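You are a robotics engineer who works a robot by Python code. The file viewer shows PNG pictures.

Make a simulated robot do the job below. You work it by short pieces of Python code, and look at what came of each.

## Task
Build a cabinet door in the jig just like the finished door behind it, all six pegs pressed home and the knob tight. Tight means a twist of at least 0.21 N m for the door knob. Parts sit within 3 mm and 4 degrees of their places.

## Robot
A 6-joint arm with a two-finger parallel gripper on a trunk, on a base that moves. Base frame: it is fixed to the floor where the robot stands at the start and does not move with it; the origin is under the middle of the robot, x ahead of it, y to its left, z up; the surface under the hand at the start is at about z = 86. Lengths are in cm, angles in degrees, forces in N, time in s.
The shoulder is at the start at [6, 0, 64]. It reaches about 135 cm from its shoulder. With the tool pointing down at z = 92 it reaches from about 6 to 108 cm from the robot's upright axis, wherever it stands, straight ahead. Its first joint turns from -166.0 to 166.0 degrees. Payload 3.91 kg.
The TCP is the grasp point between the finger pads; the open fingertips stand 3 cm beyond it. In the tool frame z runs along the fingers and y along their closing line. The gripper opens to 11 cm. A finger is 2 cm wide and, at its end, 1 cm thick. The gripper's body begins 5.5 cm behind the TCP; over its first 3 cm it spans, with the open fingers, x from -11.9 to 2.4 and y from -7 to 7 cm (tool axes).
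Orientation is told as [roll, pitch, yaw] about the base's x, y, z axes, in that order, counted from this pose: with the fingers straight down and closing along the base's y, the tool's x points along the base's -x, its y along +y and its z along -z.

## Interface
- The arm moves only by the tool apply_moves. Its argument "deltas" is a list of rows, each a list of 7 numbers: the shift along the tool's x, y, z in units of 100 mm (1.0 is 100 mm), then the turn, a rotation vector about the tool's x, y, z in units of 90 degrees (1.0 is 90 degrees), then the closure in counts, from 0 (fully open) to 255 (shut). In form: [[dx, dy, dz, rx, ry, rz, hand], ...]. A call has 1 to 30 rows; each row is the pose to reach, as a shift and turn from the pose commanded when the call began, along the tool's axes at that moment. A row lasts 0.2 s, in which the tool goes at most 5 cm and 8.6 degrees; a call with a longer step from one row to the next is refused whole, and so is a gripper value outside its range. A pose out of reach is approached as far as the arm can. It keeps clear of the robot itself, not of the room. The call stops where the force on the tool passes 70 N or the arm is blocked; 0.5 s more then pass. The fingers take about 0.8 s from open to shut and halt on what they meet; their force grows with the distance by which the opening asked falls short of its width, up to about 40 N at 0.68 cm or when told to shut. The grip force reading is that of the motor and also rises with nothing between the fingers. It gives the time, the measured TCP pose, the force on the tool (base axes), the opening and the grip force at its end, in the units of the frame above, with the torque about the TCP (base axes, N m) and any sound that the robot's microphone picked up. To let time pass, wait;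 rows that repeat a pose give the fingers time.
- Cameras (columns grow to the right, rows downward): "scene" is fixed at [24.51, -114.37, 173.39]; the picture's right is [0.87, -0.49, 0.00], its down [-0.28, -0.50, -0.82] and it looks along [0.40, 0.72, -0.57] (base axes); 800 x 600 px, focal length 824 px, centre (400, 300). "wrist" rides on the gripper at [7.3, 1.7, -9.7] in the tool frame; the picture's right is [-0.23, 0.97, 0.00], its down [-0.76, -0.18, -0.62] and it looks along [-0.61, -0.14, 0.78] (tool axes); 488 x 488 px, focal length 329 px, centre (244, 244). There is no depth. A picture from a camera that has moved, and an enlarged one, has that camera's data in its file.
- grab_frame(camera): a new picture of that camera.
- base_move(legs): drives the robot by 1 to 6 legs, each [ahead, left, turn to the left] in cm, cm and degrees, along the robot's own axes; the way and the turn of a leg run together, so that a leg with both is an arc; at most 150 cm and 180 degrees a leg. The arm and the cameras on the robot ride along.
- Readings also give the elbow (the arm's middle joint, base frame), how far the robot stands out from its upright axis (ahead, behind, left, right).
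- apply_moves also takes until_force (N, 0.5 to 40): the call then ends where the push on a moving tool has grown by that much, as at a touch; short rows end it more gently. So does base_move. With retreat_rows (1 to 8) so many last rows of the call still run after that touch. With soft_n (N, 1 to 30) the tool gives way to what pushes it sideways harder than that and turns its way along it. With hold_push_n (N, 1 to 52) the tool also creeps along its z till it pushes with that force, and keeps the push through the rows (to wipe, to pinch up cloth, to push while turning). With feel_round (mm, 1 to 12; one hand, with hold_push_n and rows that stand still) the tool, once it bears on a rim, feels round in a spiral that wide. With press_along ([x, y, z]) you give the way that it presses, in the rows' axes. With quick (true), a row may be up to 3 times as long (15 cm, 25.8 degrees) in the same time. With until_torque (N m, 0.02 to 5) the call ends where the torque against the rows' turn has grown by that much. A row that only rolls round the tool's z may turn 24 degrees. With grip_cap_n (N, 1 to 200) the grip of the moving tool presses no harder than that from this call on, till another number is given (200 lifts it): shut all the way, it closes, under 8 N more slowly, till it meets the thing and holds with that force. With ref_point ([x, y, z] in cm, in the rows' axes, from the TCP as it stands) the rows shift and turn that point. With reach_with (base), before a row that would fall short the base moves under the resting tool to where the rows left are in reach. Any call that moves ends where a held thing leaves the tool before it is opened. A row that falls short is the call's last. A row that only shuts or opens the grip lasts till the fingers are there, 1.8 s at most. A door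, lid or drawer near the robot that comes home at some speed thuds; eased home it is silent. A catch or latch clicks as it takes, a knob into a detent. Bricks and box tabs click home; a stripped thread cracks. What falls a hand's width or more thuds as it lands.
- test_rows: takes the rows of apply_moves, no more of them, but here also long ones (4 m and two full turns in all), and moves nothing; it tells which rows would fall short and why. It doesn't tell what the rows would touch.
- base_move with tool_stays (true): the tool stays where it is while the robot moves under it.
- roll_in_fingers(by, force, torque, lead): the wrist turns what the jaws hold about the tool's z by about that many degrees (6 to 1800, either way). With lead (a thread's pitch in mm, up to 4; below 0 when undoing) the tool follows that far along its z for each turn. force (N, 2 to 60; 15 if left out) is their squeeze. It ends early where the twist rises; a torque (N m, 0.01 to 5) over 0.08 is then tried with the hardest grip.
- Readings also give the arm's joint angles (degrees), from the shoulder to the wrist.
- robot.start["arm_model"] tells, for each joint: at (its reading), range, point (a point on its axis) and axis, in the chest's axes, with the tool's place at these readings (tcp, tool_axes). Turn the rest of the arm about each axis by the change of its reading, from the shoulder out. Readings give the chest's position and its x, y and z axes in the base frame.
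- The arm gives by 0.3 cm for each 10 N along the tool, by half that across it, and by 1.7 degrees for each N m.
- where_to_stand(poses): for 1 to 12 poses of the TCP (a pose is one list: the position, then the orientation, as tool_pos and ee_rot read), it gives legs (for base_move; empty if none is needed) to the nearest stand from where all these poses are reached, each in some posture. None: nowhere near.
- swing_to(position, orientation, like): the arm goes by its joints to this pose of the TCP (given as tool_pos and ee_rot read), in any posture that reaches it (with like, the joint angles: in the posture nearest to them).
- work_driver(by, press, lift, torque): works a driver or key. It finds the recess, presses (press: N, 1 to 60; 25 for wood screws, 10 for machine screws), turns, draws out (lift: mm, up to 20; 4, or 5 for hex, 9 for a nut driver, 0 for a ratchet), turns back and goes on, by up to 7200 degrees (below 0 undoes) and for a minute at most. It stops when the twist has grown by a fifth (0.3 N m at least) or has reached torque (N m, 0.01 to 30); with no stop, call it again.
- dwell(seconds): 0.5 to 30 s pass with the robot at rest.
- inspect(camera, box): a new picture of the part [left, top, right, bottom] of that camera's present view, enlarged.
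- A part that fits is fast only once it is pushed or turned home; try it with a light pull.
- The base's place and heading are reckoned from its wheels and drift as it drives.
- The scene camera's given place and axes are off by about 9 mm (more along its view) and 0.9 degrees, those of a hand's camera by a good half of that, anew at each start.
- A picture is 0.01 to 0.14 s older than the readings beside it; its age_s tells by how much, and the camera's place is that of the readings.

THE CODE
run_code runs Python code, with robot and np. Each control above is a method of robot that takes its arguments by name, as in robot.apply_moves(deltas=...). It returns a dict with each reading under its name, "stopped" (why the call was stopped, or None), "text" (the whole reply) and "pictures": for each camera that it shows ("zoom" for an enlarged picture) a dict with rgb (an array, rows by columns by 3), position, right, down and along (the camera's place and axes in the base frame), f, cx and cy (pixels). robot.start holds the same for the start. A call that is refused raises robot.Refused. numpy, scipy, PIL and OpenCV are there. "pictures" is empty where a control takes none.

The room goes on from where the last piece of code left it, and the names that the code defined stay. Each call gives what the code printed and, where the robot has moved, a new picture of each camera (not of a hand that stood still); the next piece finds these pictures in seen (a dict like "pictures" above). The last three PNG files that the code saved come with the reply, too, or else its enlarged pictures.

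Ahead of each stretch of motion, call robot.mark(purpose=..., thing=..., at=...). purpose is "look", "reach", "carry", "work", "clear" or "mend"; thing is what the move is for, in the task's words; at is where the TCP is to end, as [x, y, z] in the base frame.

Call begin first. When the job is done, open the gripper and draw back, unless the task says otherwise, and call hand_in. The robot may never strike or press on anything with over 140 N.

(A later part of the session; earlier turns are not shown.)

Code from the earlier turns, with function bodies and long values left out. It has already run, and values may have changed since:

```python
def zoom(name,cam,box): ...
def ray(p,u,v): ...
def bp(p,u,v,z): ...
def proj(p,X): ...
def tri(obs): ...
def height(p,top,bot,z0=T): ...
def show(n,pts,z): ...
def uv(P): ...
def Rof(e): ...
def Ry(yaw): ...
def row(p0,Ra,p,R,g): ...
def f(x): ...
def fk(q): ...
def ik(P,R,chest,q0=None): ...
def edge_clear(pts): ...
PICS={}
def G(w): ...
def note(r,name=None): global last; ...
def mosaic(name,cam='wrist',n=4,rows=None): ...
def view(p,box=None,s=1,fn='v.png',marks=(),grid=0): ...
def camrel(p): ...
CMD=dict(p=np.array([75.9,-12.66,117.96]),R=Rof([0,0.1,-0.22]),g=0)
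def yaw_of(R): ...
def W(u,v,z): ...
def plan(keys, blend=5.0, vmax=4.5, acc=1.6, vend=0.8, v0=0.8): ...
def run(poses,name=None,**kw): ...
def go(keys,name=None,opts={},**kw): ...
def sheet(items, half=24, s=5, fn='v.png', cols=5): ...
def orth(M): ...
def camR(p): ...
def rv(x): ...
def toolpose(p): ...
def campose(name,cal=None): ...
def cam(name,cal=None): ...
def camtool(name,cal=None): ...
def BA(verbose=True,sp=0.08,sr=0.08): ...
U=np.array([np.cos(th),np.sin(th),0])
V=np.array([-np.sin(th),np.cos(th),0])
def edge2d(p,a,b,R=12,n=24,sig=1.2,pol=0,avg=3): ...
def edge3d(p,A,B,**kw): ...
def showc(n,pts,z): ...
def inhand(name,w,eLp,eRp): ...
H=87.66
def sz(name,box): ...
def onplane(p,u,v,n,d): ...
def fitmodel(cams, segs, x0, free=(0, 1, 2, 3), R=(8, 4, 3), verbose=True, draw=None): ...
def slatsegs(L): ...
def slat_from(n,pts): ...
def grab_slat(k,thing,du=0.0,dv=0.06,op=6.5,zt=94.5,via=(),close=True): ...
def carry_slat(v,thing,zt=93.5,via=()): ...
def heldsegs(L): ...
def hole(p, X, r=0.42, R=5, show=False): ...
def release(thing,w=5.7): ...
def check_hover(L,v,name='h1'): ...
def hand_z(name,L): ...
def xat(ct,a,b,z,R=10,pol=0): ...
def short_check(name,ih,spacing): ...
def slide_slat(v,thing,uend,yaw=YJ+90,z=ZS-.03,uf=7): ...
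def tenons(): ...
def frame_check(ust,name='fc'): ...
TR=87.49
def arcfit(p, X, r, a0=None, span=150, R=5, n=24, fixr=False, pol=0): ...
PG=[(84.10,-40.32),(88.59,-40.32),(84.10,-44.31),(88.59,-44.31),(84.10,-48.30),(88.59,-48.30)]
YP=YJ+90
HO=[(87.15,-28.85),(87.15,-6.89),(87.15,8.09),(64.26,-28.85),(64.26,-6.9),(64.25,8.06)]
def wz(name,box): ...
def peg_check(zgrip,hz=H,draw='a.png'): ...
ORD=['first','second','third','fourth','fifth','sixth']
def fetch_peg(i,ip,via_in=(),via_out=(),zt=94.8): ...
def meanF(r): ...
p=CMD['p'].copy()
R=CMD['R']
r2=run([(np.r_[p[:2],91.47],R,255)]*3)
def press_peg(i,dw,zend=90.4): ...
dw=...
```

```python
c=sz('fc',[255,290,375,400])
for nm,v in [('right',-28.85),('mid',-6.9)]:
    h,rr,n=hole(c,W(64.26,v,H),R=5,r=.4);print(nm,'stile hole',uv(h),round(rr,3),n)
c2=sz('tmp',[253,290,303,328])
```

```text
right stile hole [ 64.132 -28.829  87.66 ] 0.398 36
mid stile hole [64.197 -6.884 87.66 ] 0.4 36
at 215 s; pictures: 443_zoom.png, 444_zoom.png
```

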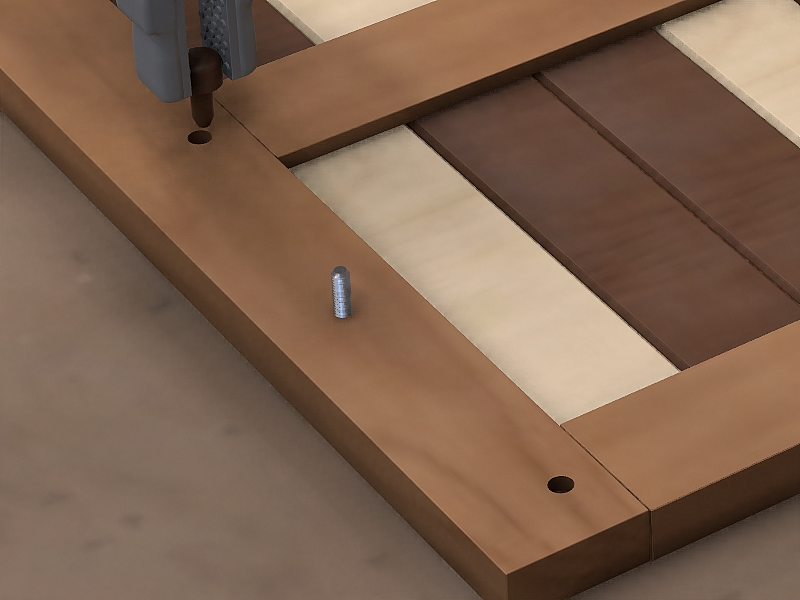

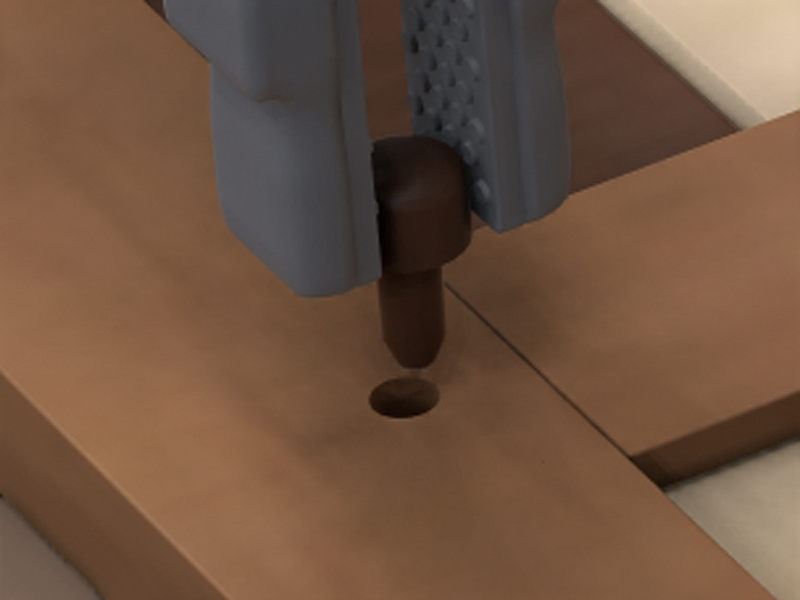

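```python
r2=press_peg(4,dw*.72)
if r2 is not None and meanF(r2)[2]<-.9:
    c=sz('fc',[300,345,380,405]);h,rr,n=hole(c,W(64.2,-28.85,H),R=6,r=.4);print('right stile hole',uv(h),round(rr,3),n)
    HO[5]=(uv(h)[0]-.05,uv(h)[1])
    dw=fetch_peg(5,4,zt=95.0)
```

```text
t 216.9 pos [64.41  1.19 91.24] uv [64.07  -6.713] rot [0.2, -0.5, 96.9] F [-3.7, 3.9, 15.1] M [0.07, 0.14, -0.01] w 1.32 gf 39.9  
    ["joints allow a turn about the tool's z of: [240.0, -100.0]", 'heard: snap']
    meas-cmd [-0.09   0.104  0.84 ] rows 9
t 217.8 pos [64.49  1.14 91.16] uv [64.144 -6.773] rot [0.2, -0.1, 97.0] F [0.1, 1.2, -3.5] M [-0.01, 0.0, 0.01] w 1.32 gf 40.3  
    ['mean force: [-0.2, 1.24, -2.76]', "joints allow a turn about the tool's z of: [240.0, -100.0]"]
    meas-cmd [-0.01   0.054 -0.129] rows 4
right stile hole [ 64.119 -28.96   87.66 ] 0.402 36
t 218.7 pos [64.47  1.14 91.16] uv [64.124 -6.77 ] rot [0.2, 0.0, 97.0] F [-0.4, -0.2, 0.3] M [0.06, -0.02, 0.0] w 2.44 gf 0.1  
    ["joints allow a turn about the tool's z of: [240.0, -100.0]"]
    meas-cmd [-0.03   0.054 -0.008] rows 1
t 223.3 pos [ 89.29 -37.74  91.13] uv [ 83.991 -48.399] rot [0.1, 0.1, 97.1] F [0.9, -1.0, -0.6] M [-0.03, -0.01, 0.01] w 1.35 gf 39.9  
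    ['mean force: [0.14, 0.03, -0.3]', "joints allow a turn about the tool's z of: [280.0, -60.0]"]
    meas-cmd [-0.096 -0.112  0.21 ] rows 18
t 226.3 pos [ 67.01 -20.77  93.49] uv [ 63.959 -28.826] rot [0.1, 0.1, 97.1] F [-0.6, 0.0, 0.0] M [0.01, -0.06, -0.01] w 1.35 gf 39.4  
    ["joints allow a turn about the tool's z of: [260.0, -70.0]"]
    meas-cmd [-0.125  0.119  0.09 ] rows 12
peg (array([-0.167, -0.033,  3.56 ]), 0.72, 24) hole (array([-0.027, -0.027,  5.777]), 0.4, 24) shift uv [-0.007 -0.14   0.   ] pose-cmd [-0.078  0.111  0.073]
at 226 s; pictures: scene, wrist, a.png
```

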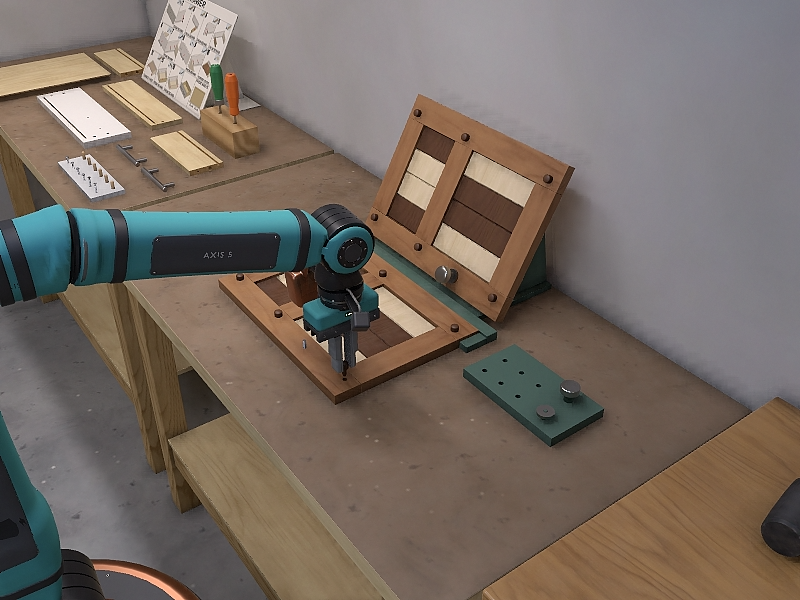

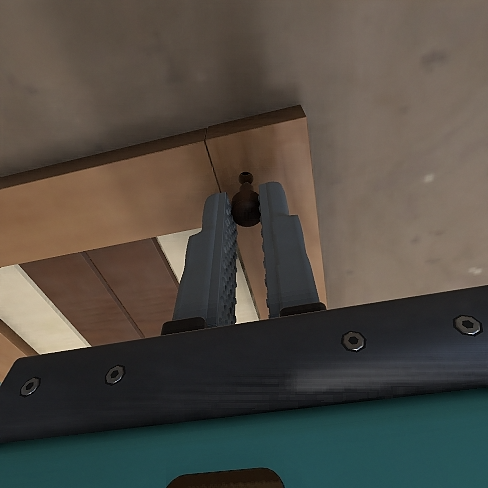

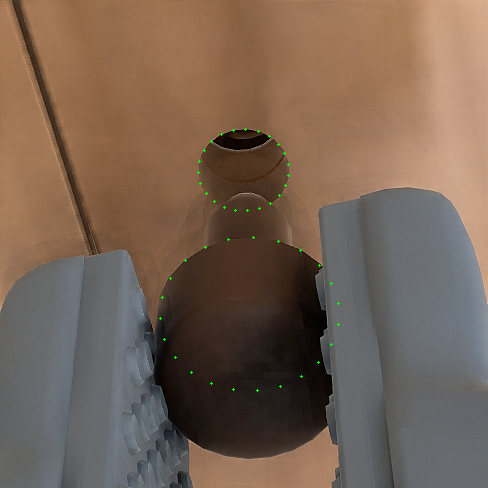

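```python
r2=press_peg(5,dw*.7+U*.06,zend=90.45)
c=sz('knobz',[525,370,595,423])
```

```text
t 228.4 pos [ 67.07 -20.79  91.12] uv [ 64.016 -28.854] rot [-0.1, 0.1, 97.0] F [1.0, 0.4, 15.4] M [0.05, -0.04, 0.03] w 1.35 gf 40.3  
    ["joints allow a turn about the tool's z of: [260.0, -70.0]", 'heard: snap']
    meas-cmd [-0.132  0.19   0.67 ] rows 9
t 229.2 pos [ 67.13 -20.77  91.19] uv [ 64.078 -28.841] rot [0.0, 0.2, 97.1] F [0.7, -1.0, -3.4] M [-0.05, -0.01, 0.05] w 1.35 gf 40.6  
    ['mean force: [0.16, 0.01, -2.54]', "joints allow a turn about the tool's z of: [260.0, -70.0]"]
    meas-cmd [-0.072  0.21  -0.159] rows 4
at 229 s; pictures: scene, wrist, 455_zoom.png
```

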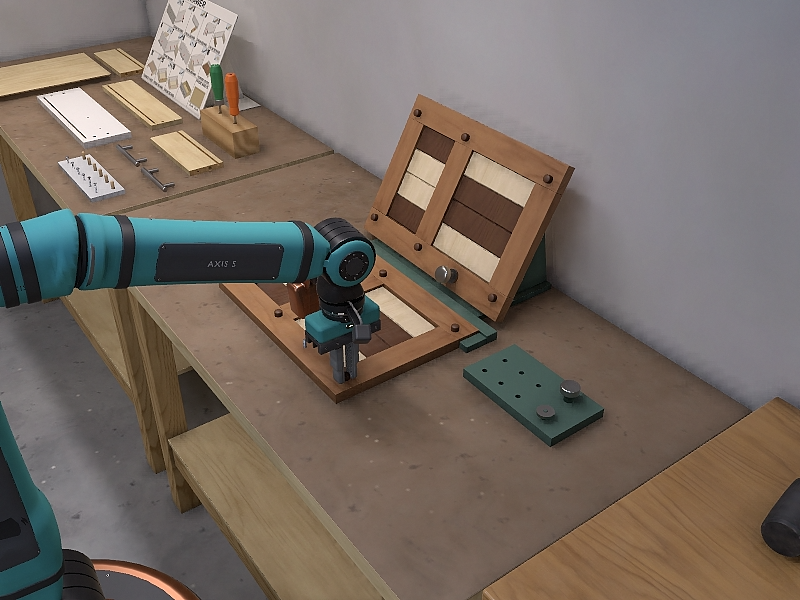

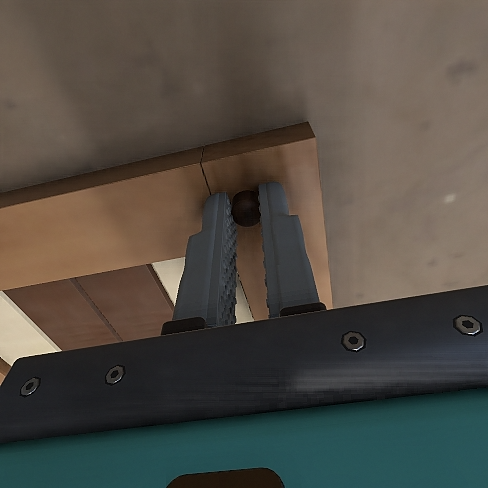

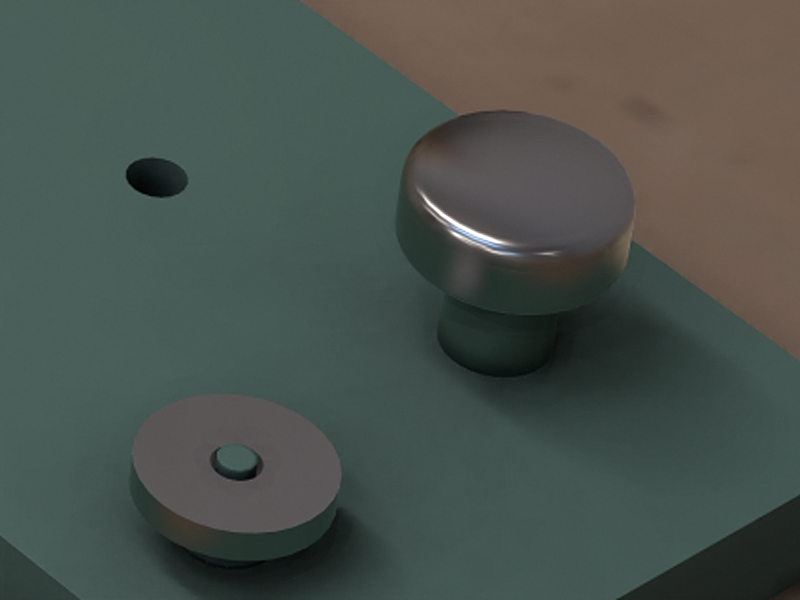

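```python
view(PICS['base'],[190,870,320,1000],5,'a.png')
Xr,e=tri([(cam('base'),252,934),(cam('knobz'),236.5,458.5)]);print('pin top',uv(Xr),e)
for z in [88.6,88.8,89.0]:
    a=arcfit(c,bp(c,237,463,z),1.35,a0=180,span=190,R=8);b=arcfit(cam('base'),bp(cam('base'),254,932,z),1.35,a0=180,span=190,R=5);print(z,uv(a[0]),a[1:],uv(b[0]),b[1:])
k=arcfit(c,bp(c,497,338,TR),.8,span=160,R=8);print('knob stem',uv(k[0]),k[1:])
k2=arcfit(cam('hovl2'),k[0],.8,span=100,R=12,fixr=True);print('knob stem',uv(k2[0]),k2[1:])
def zline(p,q,XY):
    o,d=ray(p,*q);t=((XY-o)[:2]@d[:2])/(d[:2]@d[:2]);return (o+d*t)[2]
dn=(np.array(c['position'])-k[0]);dn[2]=0;dn/=np.linalg.norm(dn)
print('knob head radius',np.linalg.norm(bp(c,396,220,90)-bp(c,635,205,90))/2)
print('head bottom z',zline(c,(522,314),k[0]+dn*1.6),'head top rim z',zline(c,(524,255),k[0]+dn*1.55),'far top',zline(c,(505,110),k[0]-dn*1.45))
c3=sz('studz',[285,330,325,360]);view(c3,fn='b.png')
```

```text
pin top [ 84.106 -54.27   88.863] [array([-0.026, -0.181]), array([ 0.392, -0.312])]
88.6 [ 84.267 -54.14   88.6  ] (np.float64(1.3941710999089134), 24) [ 84.203 -54.503  88.6  ] (np.float64(1.3948951895722), 24)
88.8 [ 84.093 -54.289  88.8  ] (np.float64(1.3903283874584138), 24) [ 84.11  -54.323  88.8  ] (np.float64(1.3885004203218878), 24)
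89.0 [ 83.917 -54.439  89.   ] (np.float64(1.387490716944241), 24) [ 84.018 -54.141  89.   ] (np.float64(1.381980014304465), 24)
knob stem [ 89.959 -53.57   87.49 ] (np.float64(0.7994527938411103), 23)
knob stem [ 89.882 -53.584  87.49 ] (0.8, 21)
knob head radius 1.6760235904211127
head bottom z 89.35643919182563 head top rim z 90.34448067206628 far top 90.3693354355868
at 229 s; pictures: a.png, b.png
```

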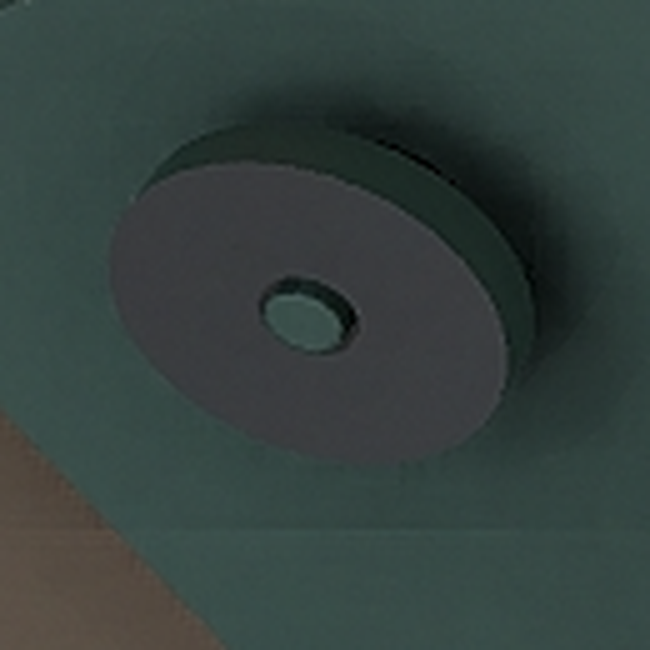

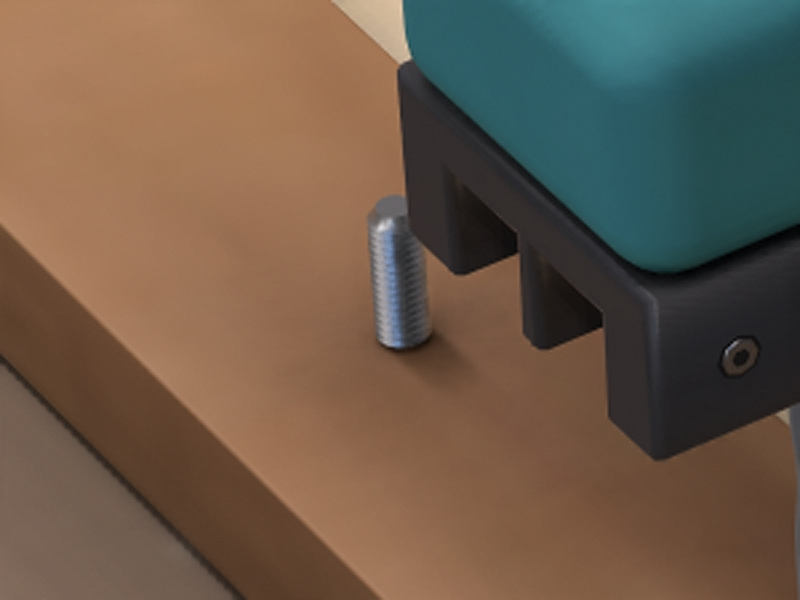

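```python
s=arcfit(c3,bp(c3,404,335,H),.25,span=150,R=5,fixr=True);ST=uv(s[0]);print('stud',ST,s[1:],'top z',zline(c3,(391,207),s[0]))
robot.mark(purpose='clear',thing='sixth peg',at=list(CMD['p']))
p0=CMD['p'].copy();p0[2]-=.12
run([(p0,CMD['R'],G(2.4))])
CMD['p']=CMD['p']-U*.03+V*.07
RO=(84.10,-54.30);ZR=91.45
t=W(*RO,ZR);robot.mark(purpose='reach',thing='knob rose',at=list(t))
up=CMD['p'].copy();up[2]=94.5
ps=plan([(up,None),(W(*RO,94.5),YP,G(4.0)),(t,YP)],blend=[1.3,1.3],vend=.3,acc=1.1,v0=.6)
r=run(ps+[ps[-1],(t,Ry(YP),255)])
if abs(r['width']-2.72)<.2:
    robot.mark(purpose='carry',thing='knob rose',at=list(W(ST[0],ST[1],91.05)))
    r=go([(W(*RO,96.5),None),(W(ST[0],ST[1],96.8),None),(W(ST[0],ST[1],95.6),None)],blend=[2,1.0],vend=.4,acc=1.0,v0=.5)
    ct=wz('rk',[195,135,297,237]);view(ct,s=2,fn='a.png')
    c=sz('tmp',[275,305,335,350]);view(c,fn='b.png')
```

```text
stud [ 63.297 -17.831  87.66 ] (0.25, 24) top z 89.34463686520046
t 231.0 pos [ 67.12 -20.82  91.2 ] uv [ 64.062 -28.889] rot [0.1, 0.2, 97.1] F [-0.1, -0.4, -0.6] M [0.01, -0.03, 0.01] w 2.44 gf 0.0  
    ["joints allow a turn about the tool's z of: [260.0, -70.0]"]
    meas-cmd [-0.082  0.16  -0.029] rows 1
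t 234.3 pos [ 89.99 -43.73  91.46] uv [ 83.952 -54.43 ] rot [0.3, 0.0, 97.2] F [-3.2, 0.1, 1.2] M [0.01, 0.11, -0.01] w 2.67 gf 40.0  
    ['mean force: [-1.95, 0.13, 0.12]', "joints allow a turn about the tool's z of: [280.0, -60.0]"]
    meas-cmd [-0.131 -0.147  0.01 ] rows 15
t 237.9 pos [64.97 -9.87 95.59] uv [ 63.27  -17.758] rot [0.2, 0.1, 97.2] F [0.0, -0.2, 0.5] M [-0.01, 0.01, 0.02] w 2.71 gf 39.5  
    ["joints allow a turn about the tool's z of: [250.0, -90.0]"]
    meas-cmd [-0.035  0.069 -0.01 ] rows 16
at 238 s; pictures: scene, wrist, a.png, b.png
```

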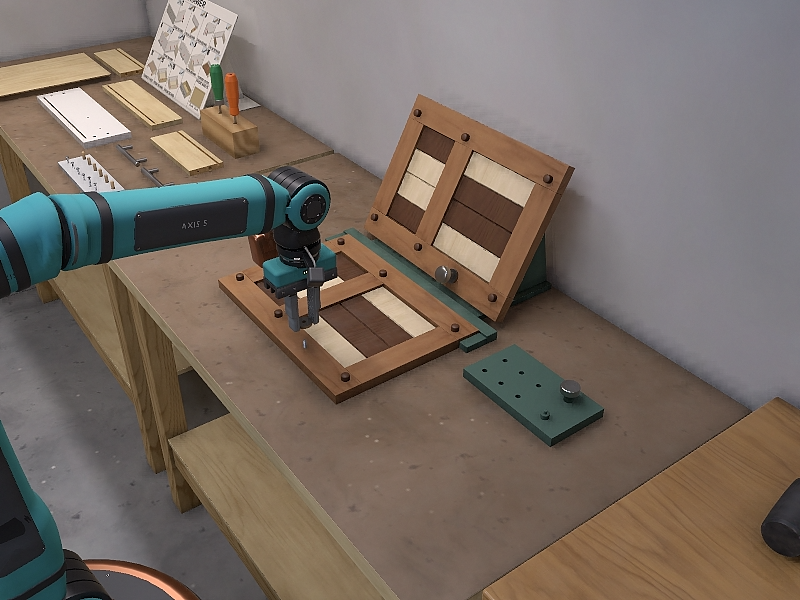

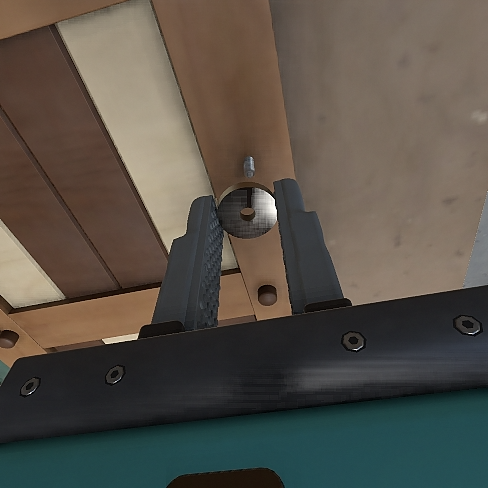

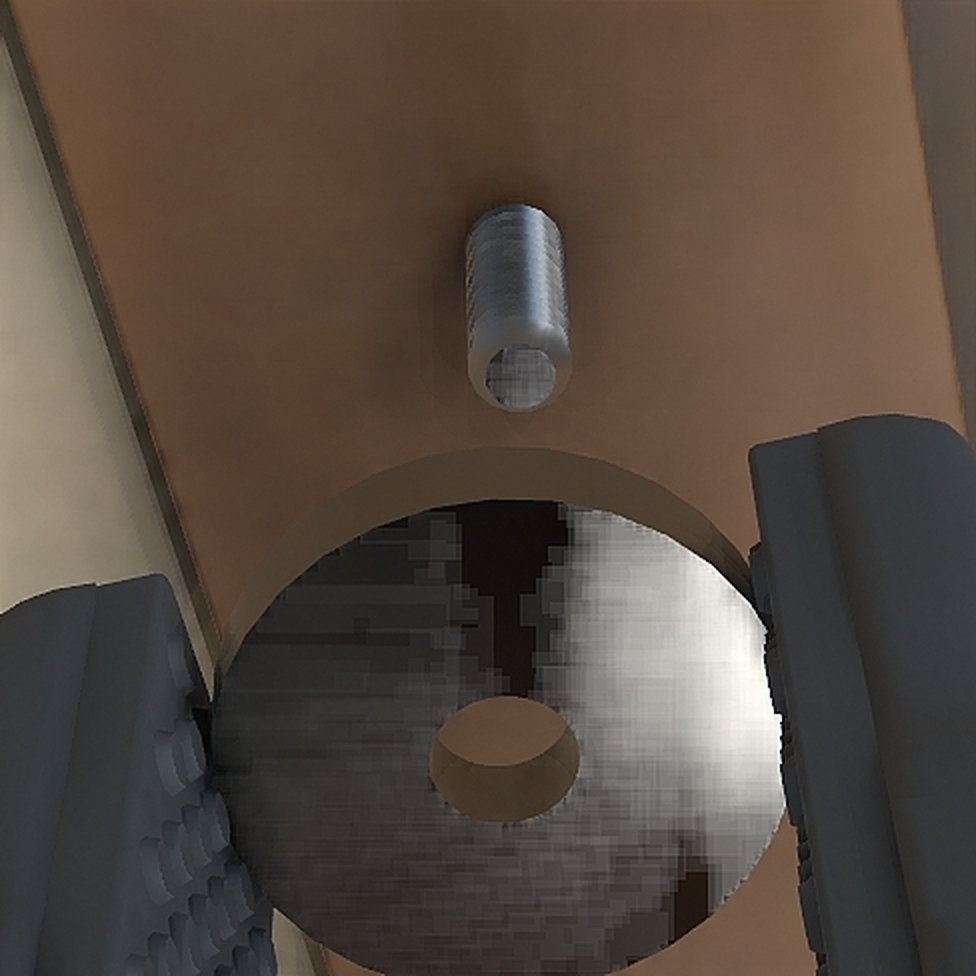

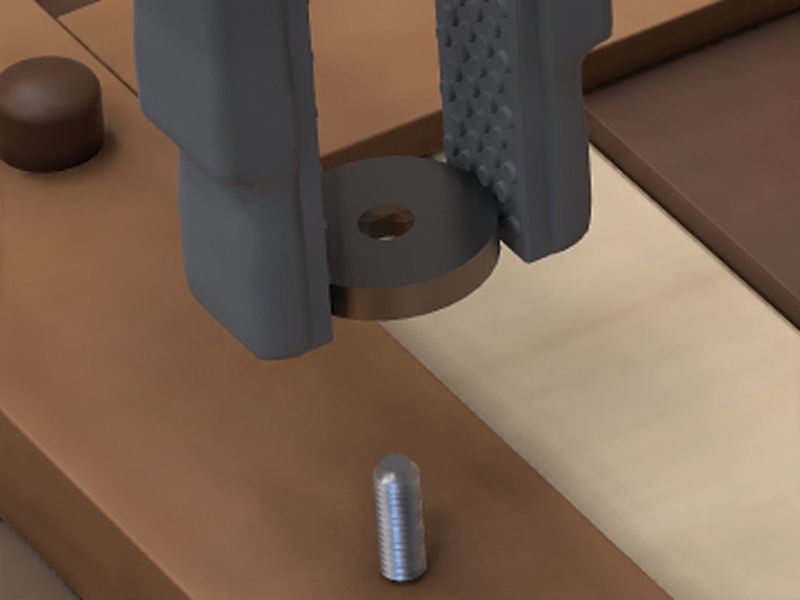

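```python
zr=91.46-88.8
a=arcfit(ct,bp(ct,252.5,379.5,zr),1.39,span=110,R=4,fixr=True);hh=bp(ct,252.5,379.5,zr);print('rose',a,hh,'radius',np.linalg.norm(bp(ct,107,375,zr)-bp(ct,393,375,zr))/2)
zs=95.59-89.33
st=bp(ct,260.3,188.3,zs);sb=arcfit(ct,bp(ct,257,124,95.59-H),.25,span=140,R=3,fixr=True);print('stud top',st,'base',sb)
cw=cam('rk');Xa,e=tri([(cw,252.5,379.5),(c,386,222)]);Xb,e2=tri([(cw,260.3,188.3),(c,397,464)]);print(uv(Xa),e,uv(Xb),e2)
dw=CMD['R']@np.r_[(st-hh)[:2],0];print(uv(dw),toolpose(PICS['rk'])[0]-CMD['p'])
```

```text
rose (array([-0.211,  0.004,  2.66 ]), 1.39, 24) [-0.214 -0.014  2.66 ] radius 1.3656245822622082
stud top [-0.063  0.16   6.26 ] base (array([-0.019,  0.168,  7.93 ]), 0.25, 24)
[ 63.447 -17.547  92.807] [array([-10.352,  -6.906]), array([-9.127, -3.052])] [ 63.266 -17.691  89.17 ] [array([-9.049, -4.89 ]), array([-9.037, -1.901])]
[-0.175 -0.151  0.   ] [0.036 0.093 0.004]
at 238 s; pictures: none, as the robot has not moved
```

```python
p=CMD['p']-U*.175-V*.18;R=CMD['R']
robot.mark(purpose='carry',thing='knob rose',at=[p[0],p[1],91.0])
r=run([(np.r_[p[:2],z],R,255) for z in [95.1,94.6,94.1,93.6,93.1,92.75,92.45,92.1,91.7,91.35,91.1,90.98]],until_force=5)
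ct=wz('rk',[195,155,297,257]);c=sz('tmp',[275,315,335,360])
```

```text
t 240.8 pos [ 64.81 -10.04  91.03] uv [ 63.091 -17.908] rot [0.2, 0.1, 97.1] F [-1.1, -1.3, 1.4] M [-0.03, -0.05, -0.07] w 2.66 gf 40.1  
    ["joints allow a turn about the tool's z of: [250.0, -90.0]"]
    meas-cmd [-0.043  0.099  0.05 ] rows 12
at 241 s; pictures: scene, wrist, 465_zoom.png, 466_zoom.png
```

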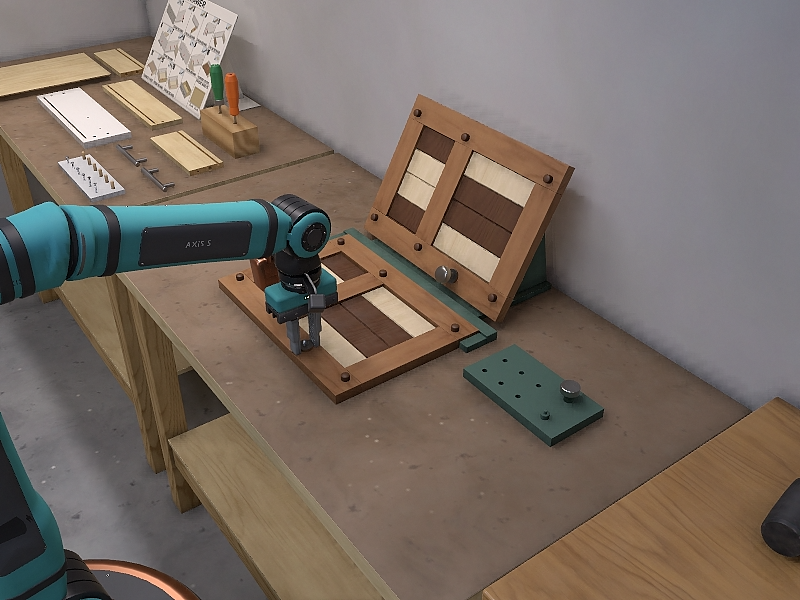

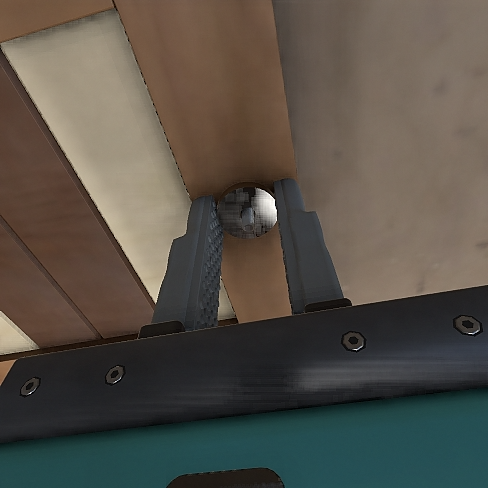

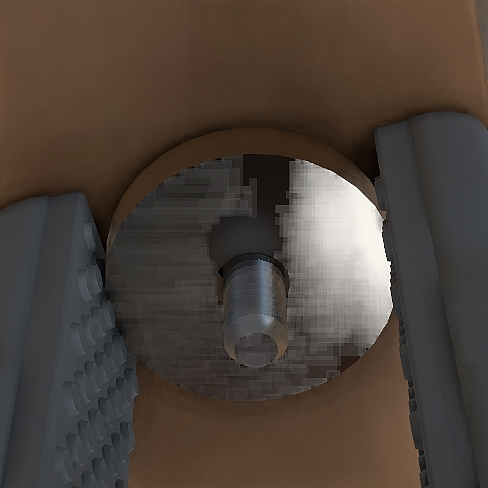

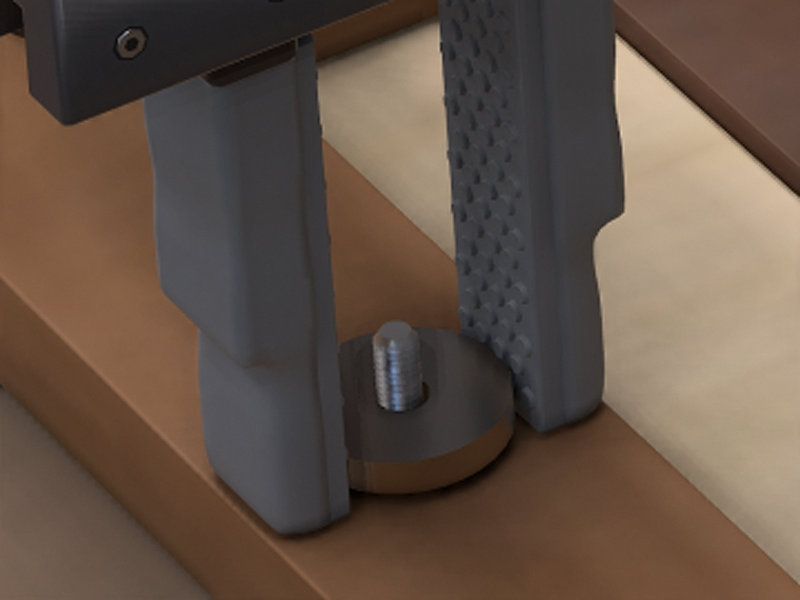

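```python
stt=bp(ct,256.5,350,91.03-89.33);print('stud top in hand',stt);STC=CMD['p']+CMD['R']@np.r_[stt[:2],0];print('stud in cmd frame',uv(STC))
robot.mark(purpose='clear',thing='knob rose',at=list(CMD['p']))
run([(CMD['p'],CMD['R'],G(3.7))])
KN=(89.95,-53.55);ZK=92.25
t=W(*KN,ZK);robot.mark(purpose='reach',thing='door knob',at=list(t))
up=CMD['p'].copy();up[2]=95.6
r=go([(up,None),(W(*KN,95.8),YP,G(4.6)),(t,YP)],blend=[1.6,1.3],vend=.3,acc=1.1,v0=.6)
ct=wz('kk',[190,150,312,272]);view(ct,s=2,fn='a.png');print(toolpose(PICS['kk'])[0]-CMD['p'])
c=sz('tmp',[290,330,320,353]);view(c,fn='b.png')
```

```text
stud top in hand [-0.302 -0.01   1.7  ]
stud in cmd frame [ 63.132 -17.709  90.98 ]
t 241.4 pos [64.79 -9.99 91.04] uv [ 63.077 -17.855] rot [0.3, 0.2, 97.1] F [0.9, -0.1, 0.0] M [0.01, 0.0, 0.0] w 3.7 gf 0.0  
    ['mean force: [-0.07, -0.33, 0.74]', "joints allow a turn about the tool's z of: [250.0, -90.0]"]
    meas-cmd [-0.063  0.149  0.06 ] rows 1
t 245.9 pos [ 95.66 -41.97  92.25] uv [ 89.795 -53.378] rot [0.0, -0.2, 97.1] F [-0.4, 0.0, 0.2] M [-0.01, 0.01, 0.0] w 4.58 gf 0.0  
    ["joints allow a turn about the tool's z of: [280.0, -60.0]"]
    meas-cmd [-0.175  0.152  0.   ] rows 16
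[-0.08   0.081 -0.027]
at 246 s; pictures: scene, wrist, a.png, b.png
```

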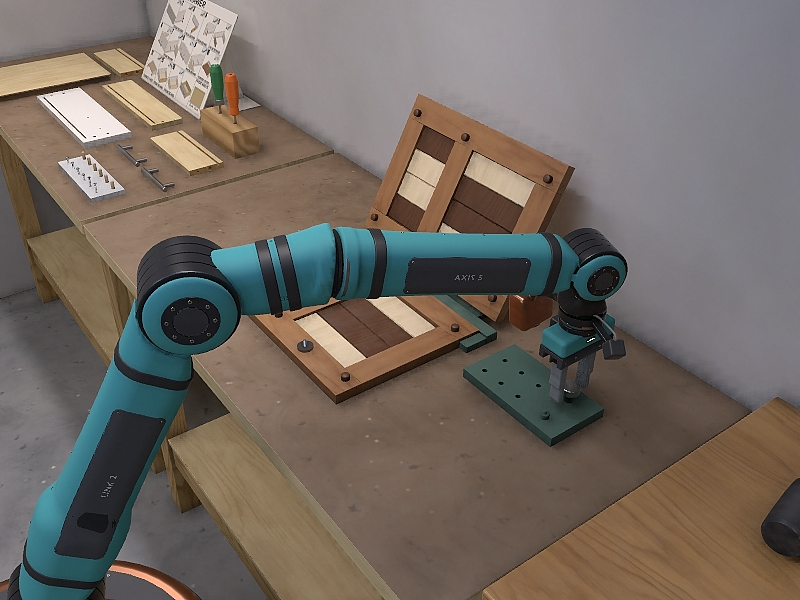

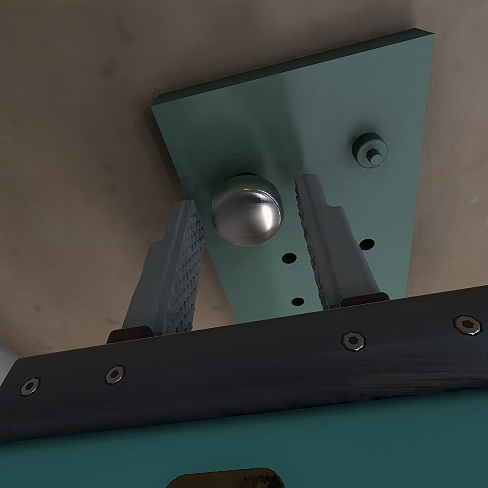

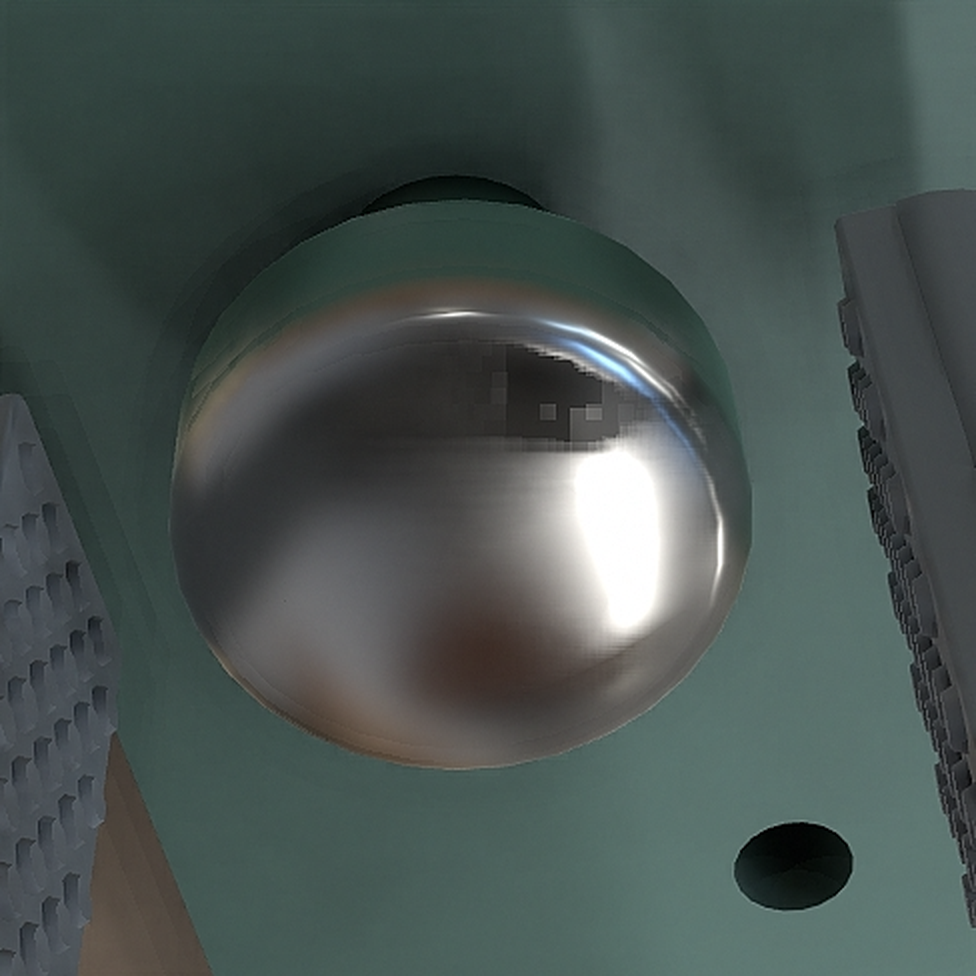

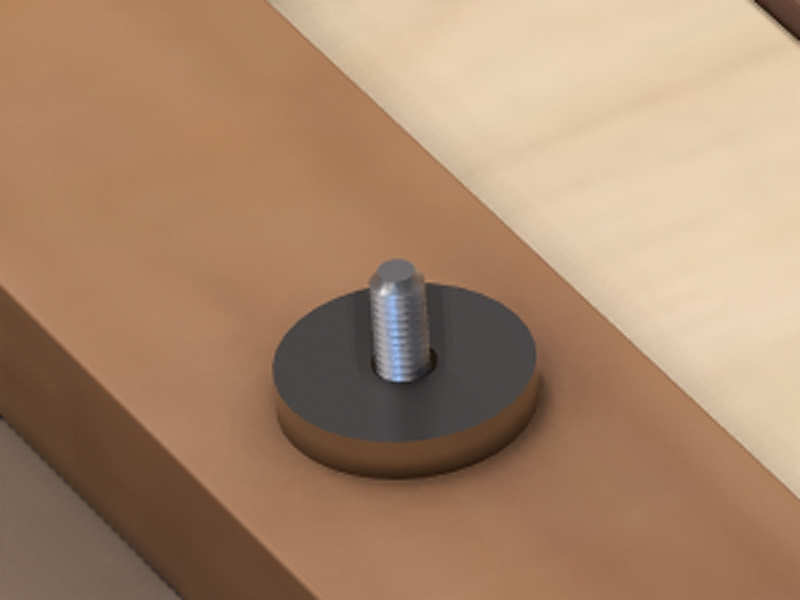

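```python
zt=92.23-TR
a=arcfit(ct,[0,0,zt],.8,span=75,R=6,fixr=True);print('stem',a)
for z in [2.8,2.9,3.0]:
    b=arcfit(ct,[0,0,z],1.6,span=140,R=6);print('head lower rim',z,b)
for z in [1.8,1.9,2.0]:
    b=arcfit(ct,[0,0,z],1.55,a0=180,span=140,R=6);print('head far rim',z,b)
print(arcfit(ct,bp(ct,397,433,zt),.41,span=350,R=4))
h=arcfit(ct,bp(ct,397,433,zt),.41,span=350,R=4)[0];print('hole says hand at', uv(W(*PG[5],0)-CMD['R']@np.r_[h[:2],0]))
```

```text
stem (array([-0.072, -0.025,  4.74 ]), 0.8, 19)
head lower rim 2.8 (array([0.107, 0.04 , 2.8  ]), np.float64(1.5773663150923822), 24)
head lower rim 2.9 (array([0.046, 0.027, 2.9  ]), np.float64(1.5893273217901458), 24)
head lower rim 3.0 (array([-0.018,  0.014,  3.   ]), np.float64(1.6032574912037159), 24)
head far rim 1.8 (array([0.126, 0.039, 1.8  ]), np.float64(1.5195305794803882), 24)
head far rim 1.9 (array([0.063, 0.028, 1.9  ]), np.float64(1.5384638861203523), 24)
head far rim 2.0 (array([0.003, 0.01 , 2.   ]), np.float64(1.5525341102493495), 24)
(array([-5.188,  1.401,  4.74 ]), np.float64(0.4359118354872532), 24)
hole says hand at [ 89.991 -53.488   0.   ]
at 246 s; pictures: none, as the robot has not moved
```

```python
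t=CMD['p']+V*.03
r=run([(t,CMD['R'],255)])
if abs(r['width']-3.15)<.25:
    robot.mark(purpose='carry',thing='door knob',at=list(W(63.2,-17.8,94.0)))
    r=go([(W(*KN,97.3),None),(W(63.2,-17.8,97.5),None),(W(63.2,-17.8,96.3),None)],blend=[2,1.0],vend=.4,acc=1.0,v0=.5)
    ct=wz('kk2',[185,125,307,247]);view(ct,s=2,fn='a.png');print(toolpose(PICS['kk2'])[0]-CMD['p'])
    c=sz('tmp',[270,305,338,356]);view(c,fn='b.png')
```

```text
t 246.7 pos [ 95.67 -42.01  92.28] uv [ 89.8   -53.419] rot [0.1, -0.3, 97.1] F [0.4, 0.4, 0.3] M [-0.01, 0.01, -0.03] w 3.0 gf 39.7  
    ["joints allow a turn about the tool's z of: [280.0, -60.0]"]
    meas-cmd [-0.161  0.082  0.03 ] rows 1
t 251.3 pos [64.85 -9.76 96.36] uv [ 63.165 -17.635] rot [0.0, -0.1, 97.1] F [0.3, 0.3, -1.3] M [0.01, 0.02, 0.01] w 3.0 gf 40.3  
    ["joints allow a turn about the tool's z of: [250.0, -90.0]"]
    meas-cmd [-0.055  0.16   0.06 ] rows 16
[-0.049  0.113 -0.059]
at 251 s; pictures: scene, wrist, a.png, b.png
```

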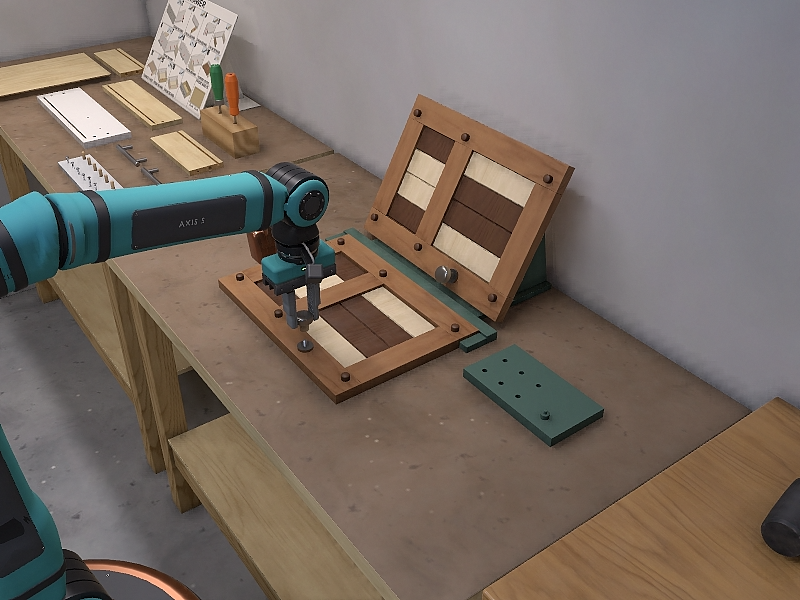

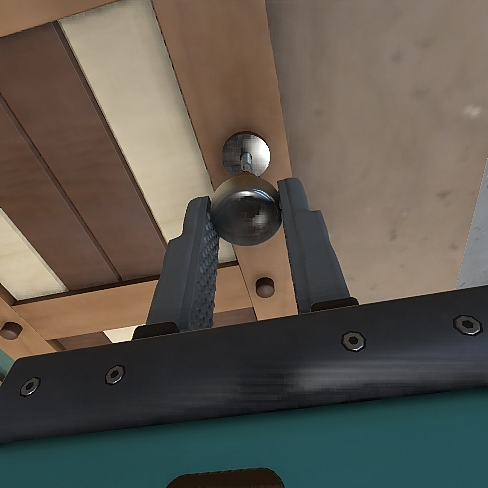

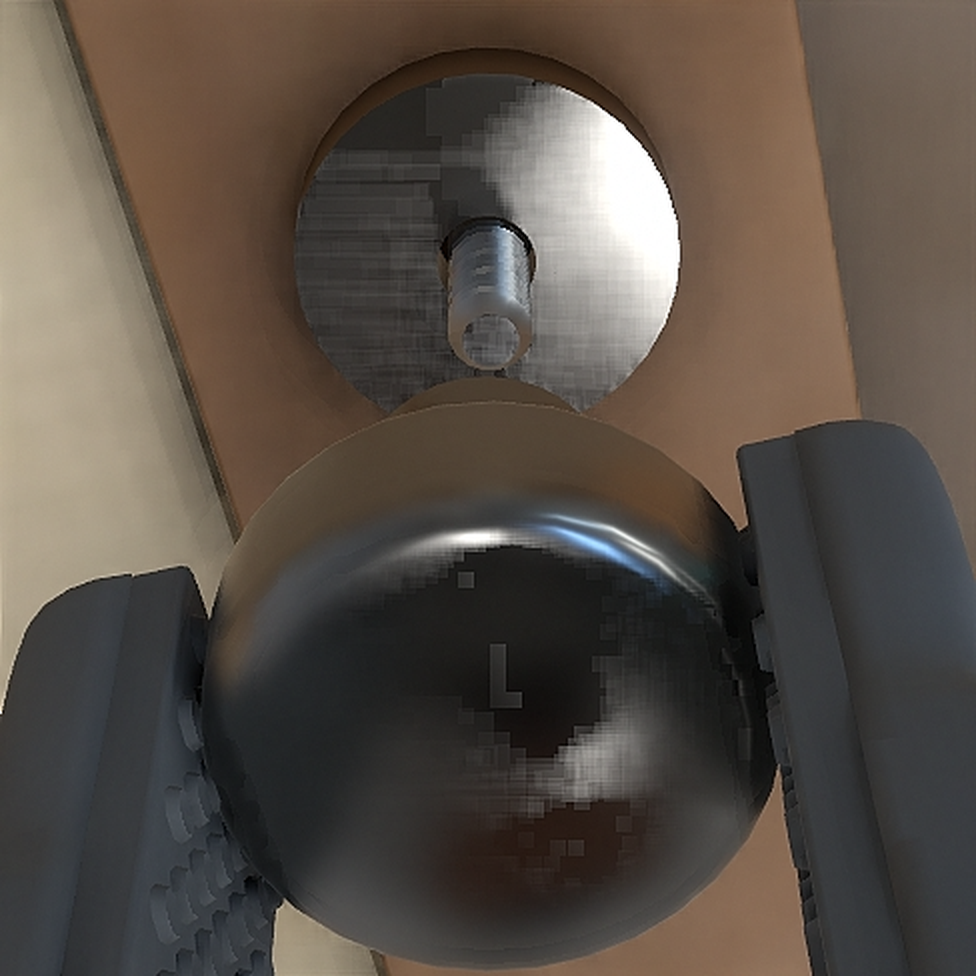

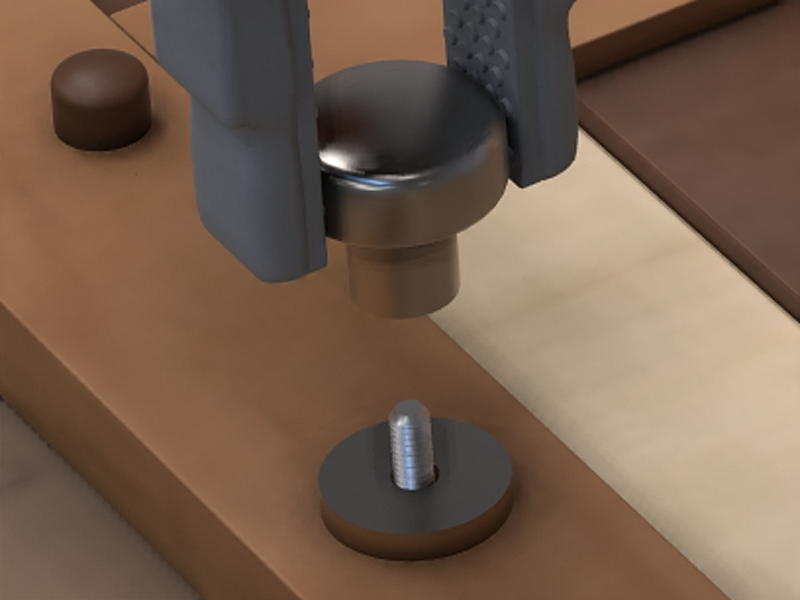

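```python
a=arcfit(ct,[-.07,0,4.74],.8,span=75,R=4,fixr=True);b=arcfit(ct,[0,0,2.97],1.6,span=130,R=5,fixr=True);print('stem',a,'head',b)
st=bp(ct,245,170.5,96.28-89.33);print('stud',st)
ro=arcfit(ct,bp(ct,244,130,96.28-88.16),1.39,span=240,R=4);print('rose',ro)
cw=cam('kk2');Xb,e2=tri([(cw,245,170.5),(c,409.5,408.5)]);print(uv(Xb),e2)
k=arcfit(c,bp(c,405,285,96.28-4.74),.8,span=160,R=5,fixr=True);print('scene knob',uv(k[0]),k[2],'scene stud',uv(bp(c,409.5,408.5,89.33)))
```

```text
stem (array([-0.068, -0.075,  4.74 ]), 0.8, 23) head (array([ 0.006, -0.035,  2.97 ]), 1.6, 23)
stud [0.034 0.015 6.95 ]
rose (array([0.08 , 0.014, 8.12 ]), np.float64(1.3990158775594308), 24)
[ 63.239 -17.764  89.238] [array([-7.243, -3.624]), array([-7.718, -1.33 ])]
scene knob [ 63.288 -18.03   91.54 ] 23 scene stud [ 63.254 -17.966  89.33 ]
at 251 s; pictures: none, as the robot has not moved
```

```python
p=CMD['p']-U*.08-V*.05;R=CMD['R']
robot.mark(purpose='carry',thing='door knob',at=[p[0],p[1],93.7])
r=run([(np.r_[p[:2],z],R,255) for z in [95.8,95.3,94.8,94.4,94.15,93.95,93.8,93.65,93.5,93.35,93.2,93.05,92.9]],until_force=4)
c=sz('tmp',[277,318,333,360])
```

```text
t 253.2 pos [64.79 -9.91 94.21] uv [ 63.087 -17.776] rot [0.0, -0.1, 97.0] F [-0.2, -0.1, -1.2] M [-0.02, -0.01, -0.01] w 3.0 gf 39.4 STOP stopped in row 7: the force on the tool changed by as much as was asked; the commanded pose now lies on the row's line, as far along as the tool got
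    ["joints allow a turn about the tool's z of: [250.0, -90.0]", "stopped in row 7: the force on the tool changed by as much as was asked; the commanded pose now lies on the row's line, as far along as the tool got"]
    meas-cmd [-0.042  0.069  1.31 ] rows 13
at 253 s; pictures: scene, wrist, 479_zoom.png
```

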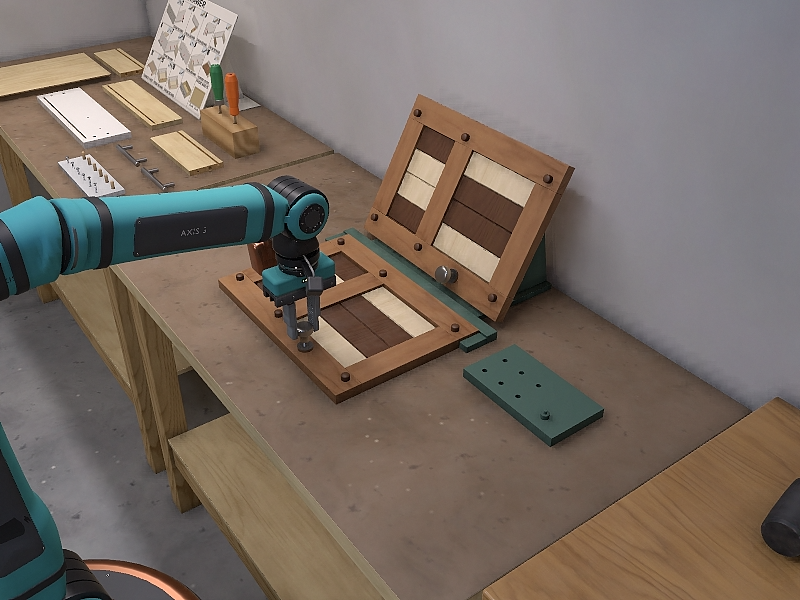

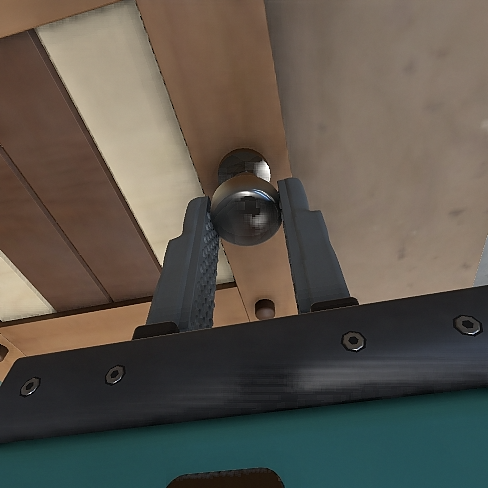

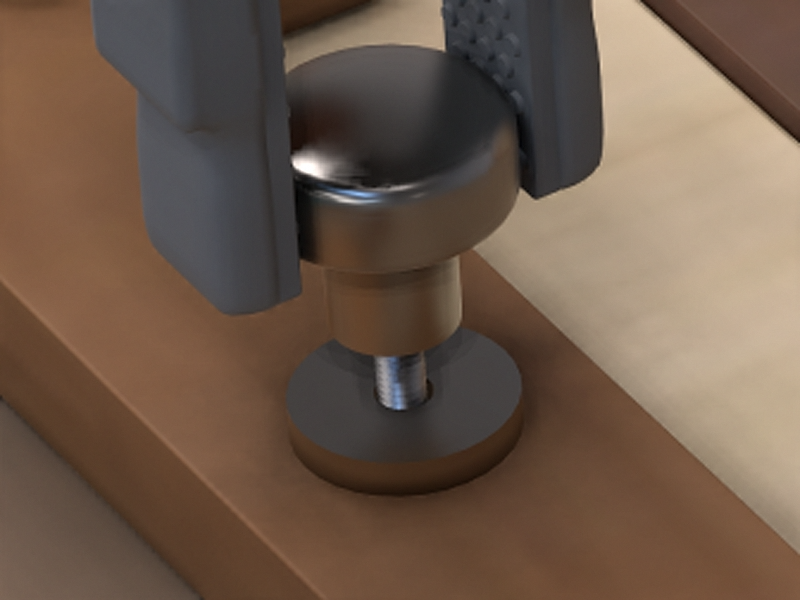

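```python
ct=wz('kk3',[185,125,307,247]);view(ct,s=2,fn='a.png');tp=toolpose(PICS['kk3'])[0];print(tp,PICS['kk3']['position'])
a=arcfit(ct,[-.07,0,4.74],.8,span=70,R=3,fixr=True);b=arcfit(ct,[0,0,2.97],1.6,span=130,R=5,fixr=True);print('stem',a,'head',b)
for z in [94.05,94.15,94.25]:
    print(z,'rose top',arcfit(ct,[0,0,z-88.16],1.4,span=150,R=3),'bottom',arcfit(ct,[0,0,z-87.66],1.4,span=120,R=3,fixr=True))
k=arcfit(c,bp(c,396,315,94.15-4.74),.8,span=160,R=5,fixr=True);print('scene knob',uv(k[0]),k[2]);ro=arcfit(c,bp(c,404,400,88.16),1.39,span=160,R=5,fixr=True);print('scene rose',uv(ro[0]),ro[2])
```

```text
[64.772 -9.896 94.165] [ 63.96 -17.36 103.8 ]
stem (array([-0.08 , -0.046,  4.74 ]), 0.8, 24) head (array([ 0.005, -0.035,  2.97 ]), 1.6, 24)
94.05 rose top (array([ 0.021, -0.025,  5.89 ]), np.float64(1.3998108916453063), 24) bottom (array([ 0.013, -0.048,  6.39 ]), 1.4, 24)
94.15 rose top (array([0.067, 0.012, 5.99 ]), np.float64(1.3645681087095065), 24) bottom (array([-0.009, -0.042,  6.49 ]), 1.4, 24)
94.25 rose top (array([ 0.075, -0.004,  6.09 ]), np.float64(1.356744037092386), 24) bottom (array([ 0.001, -0.034,  6.59 ]), 1.4, 24)
scene knob [ 63.124 -18.134  89.41 ] 24
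scene rose [ 63.24  -18.012  88.16 ] 24
at 253 s; pictures: a.png
```

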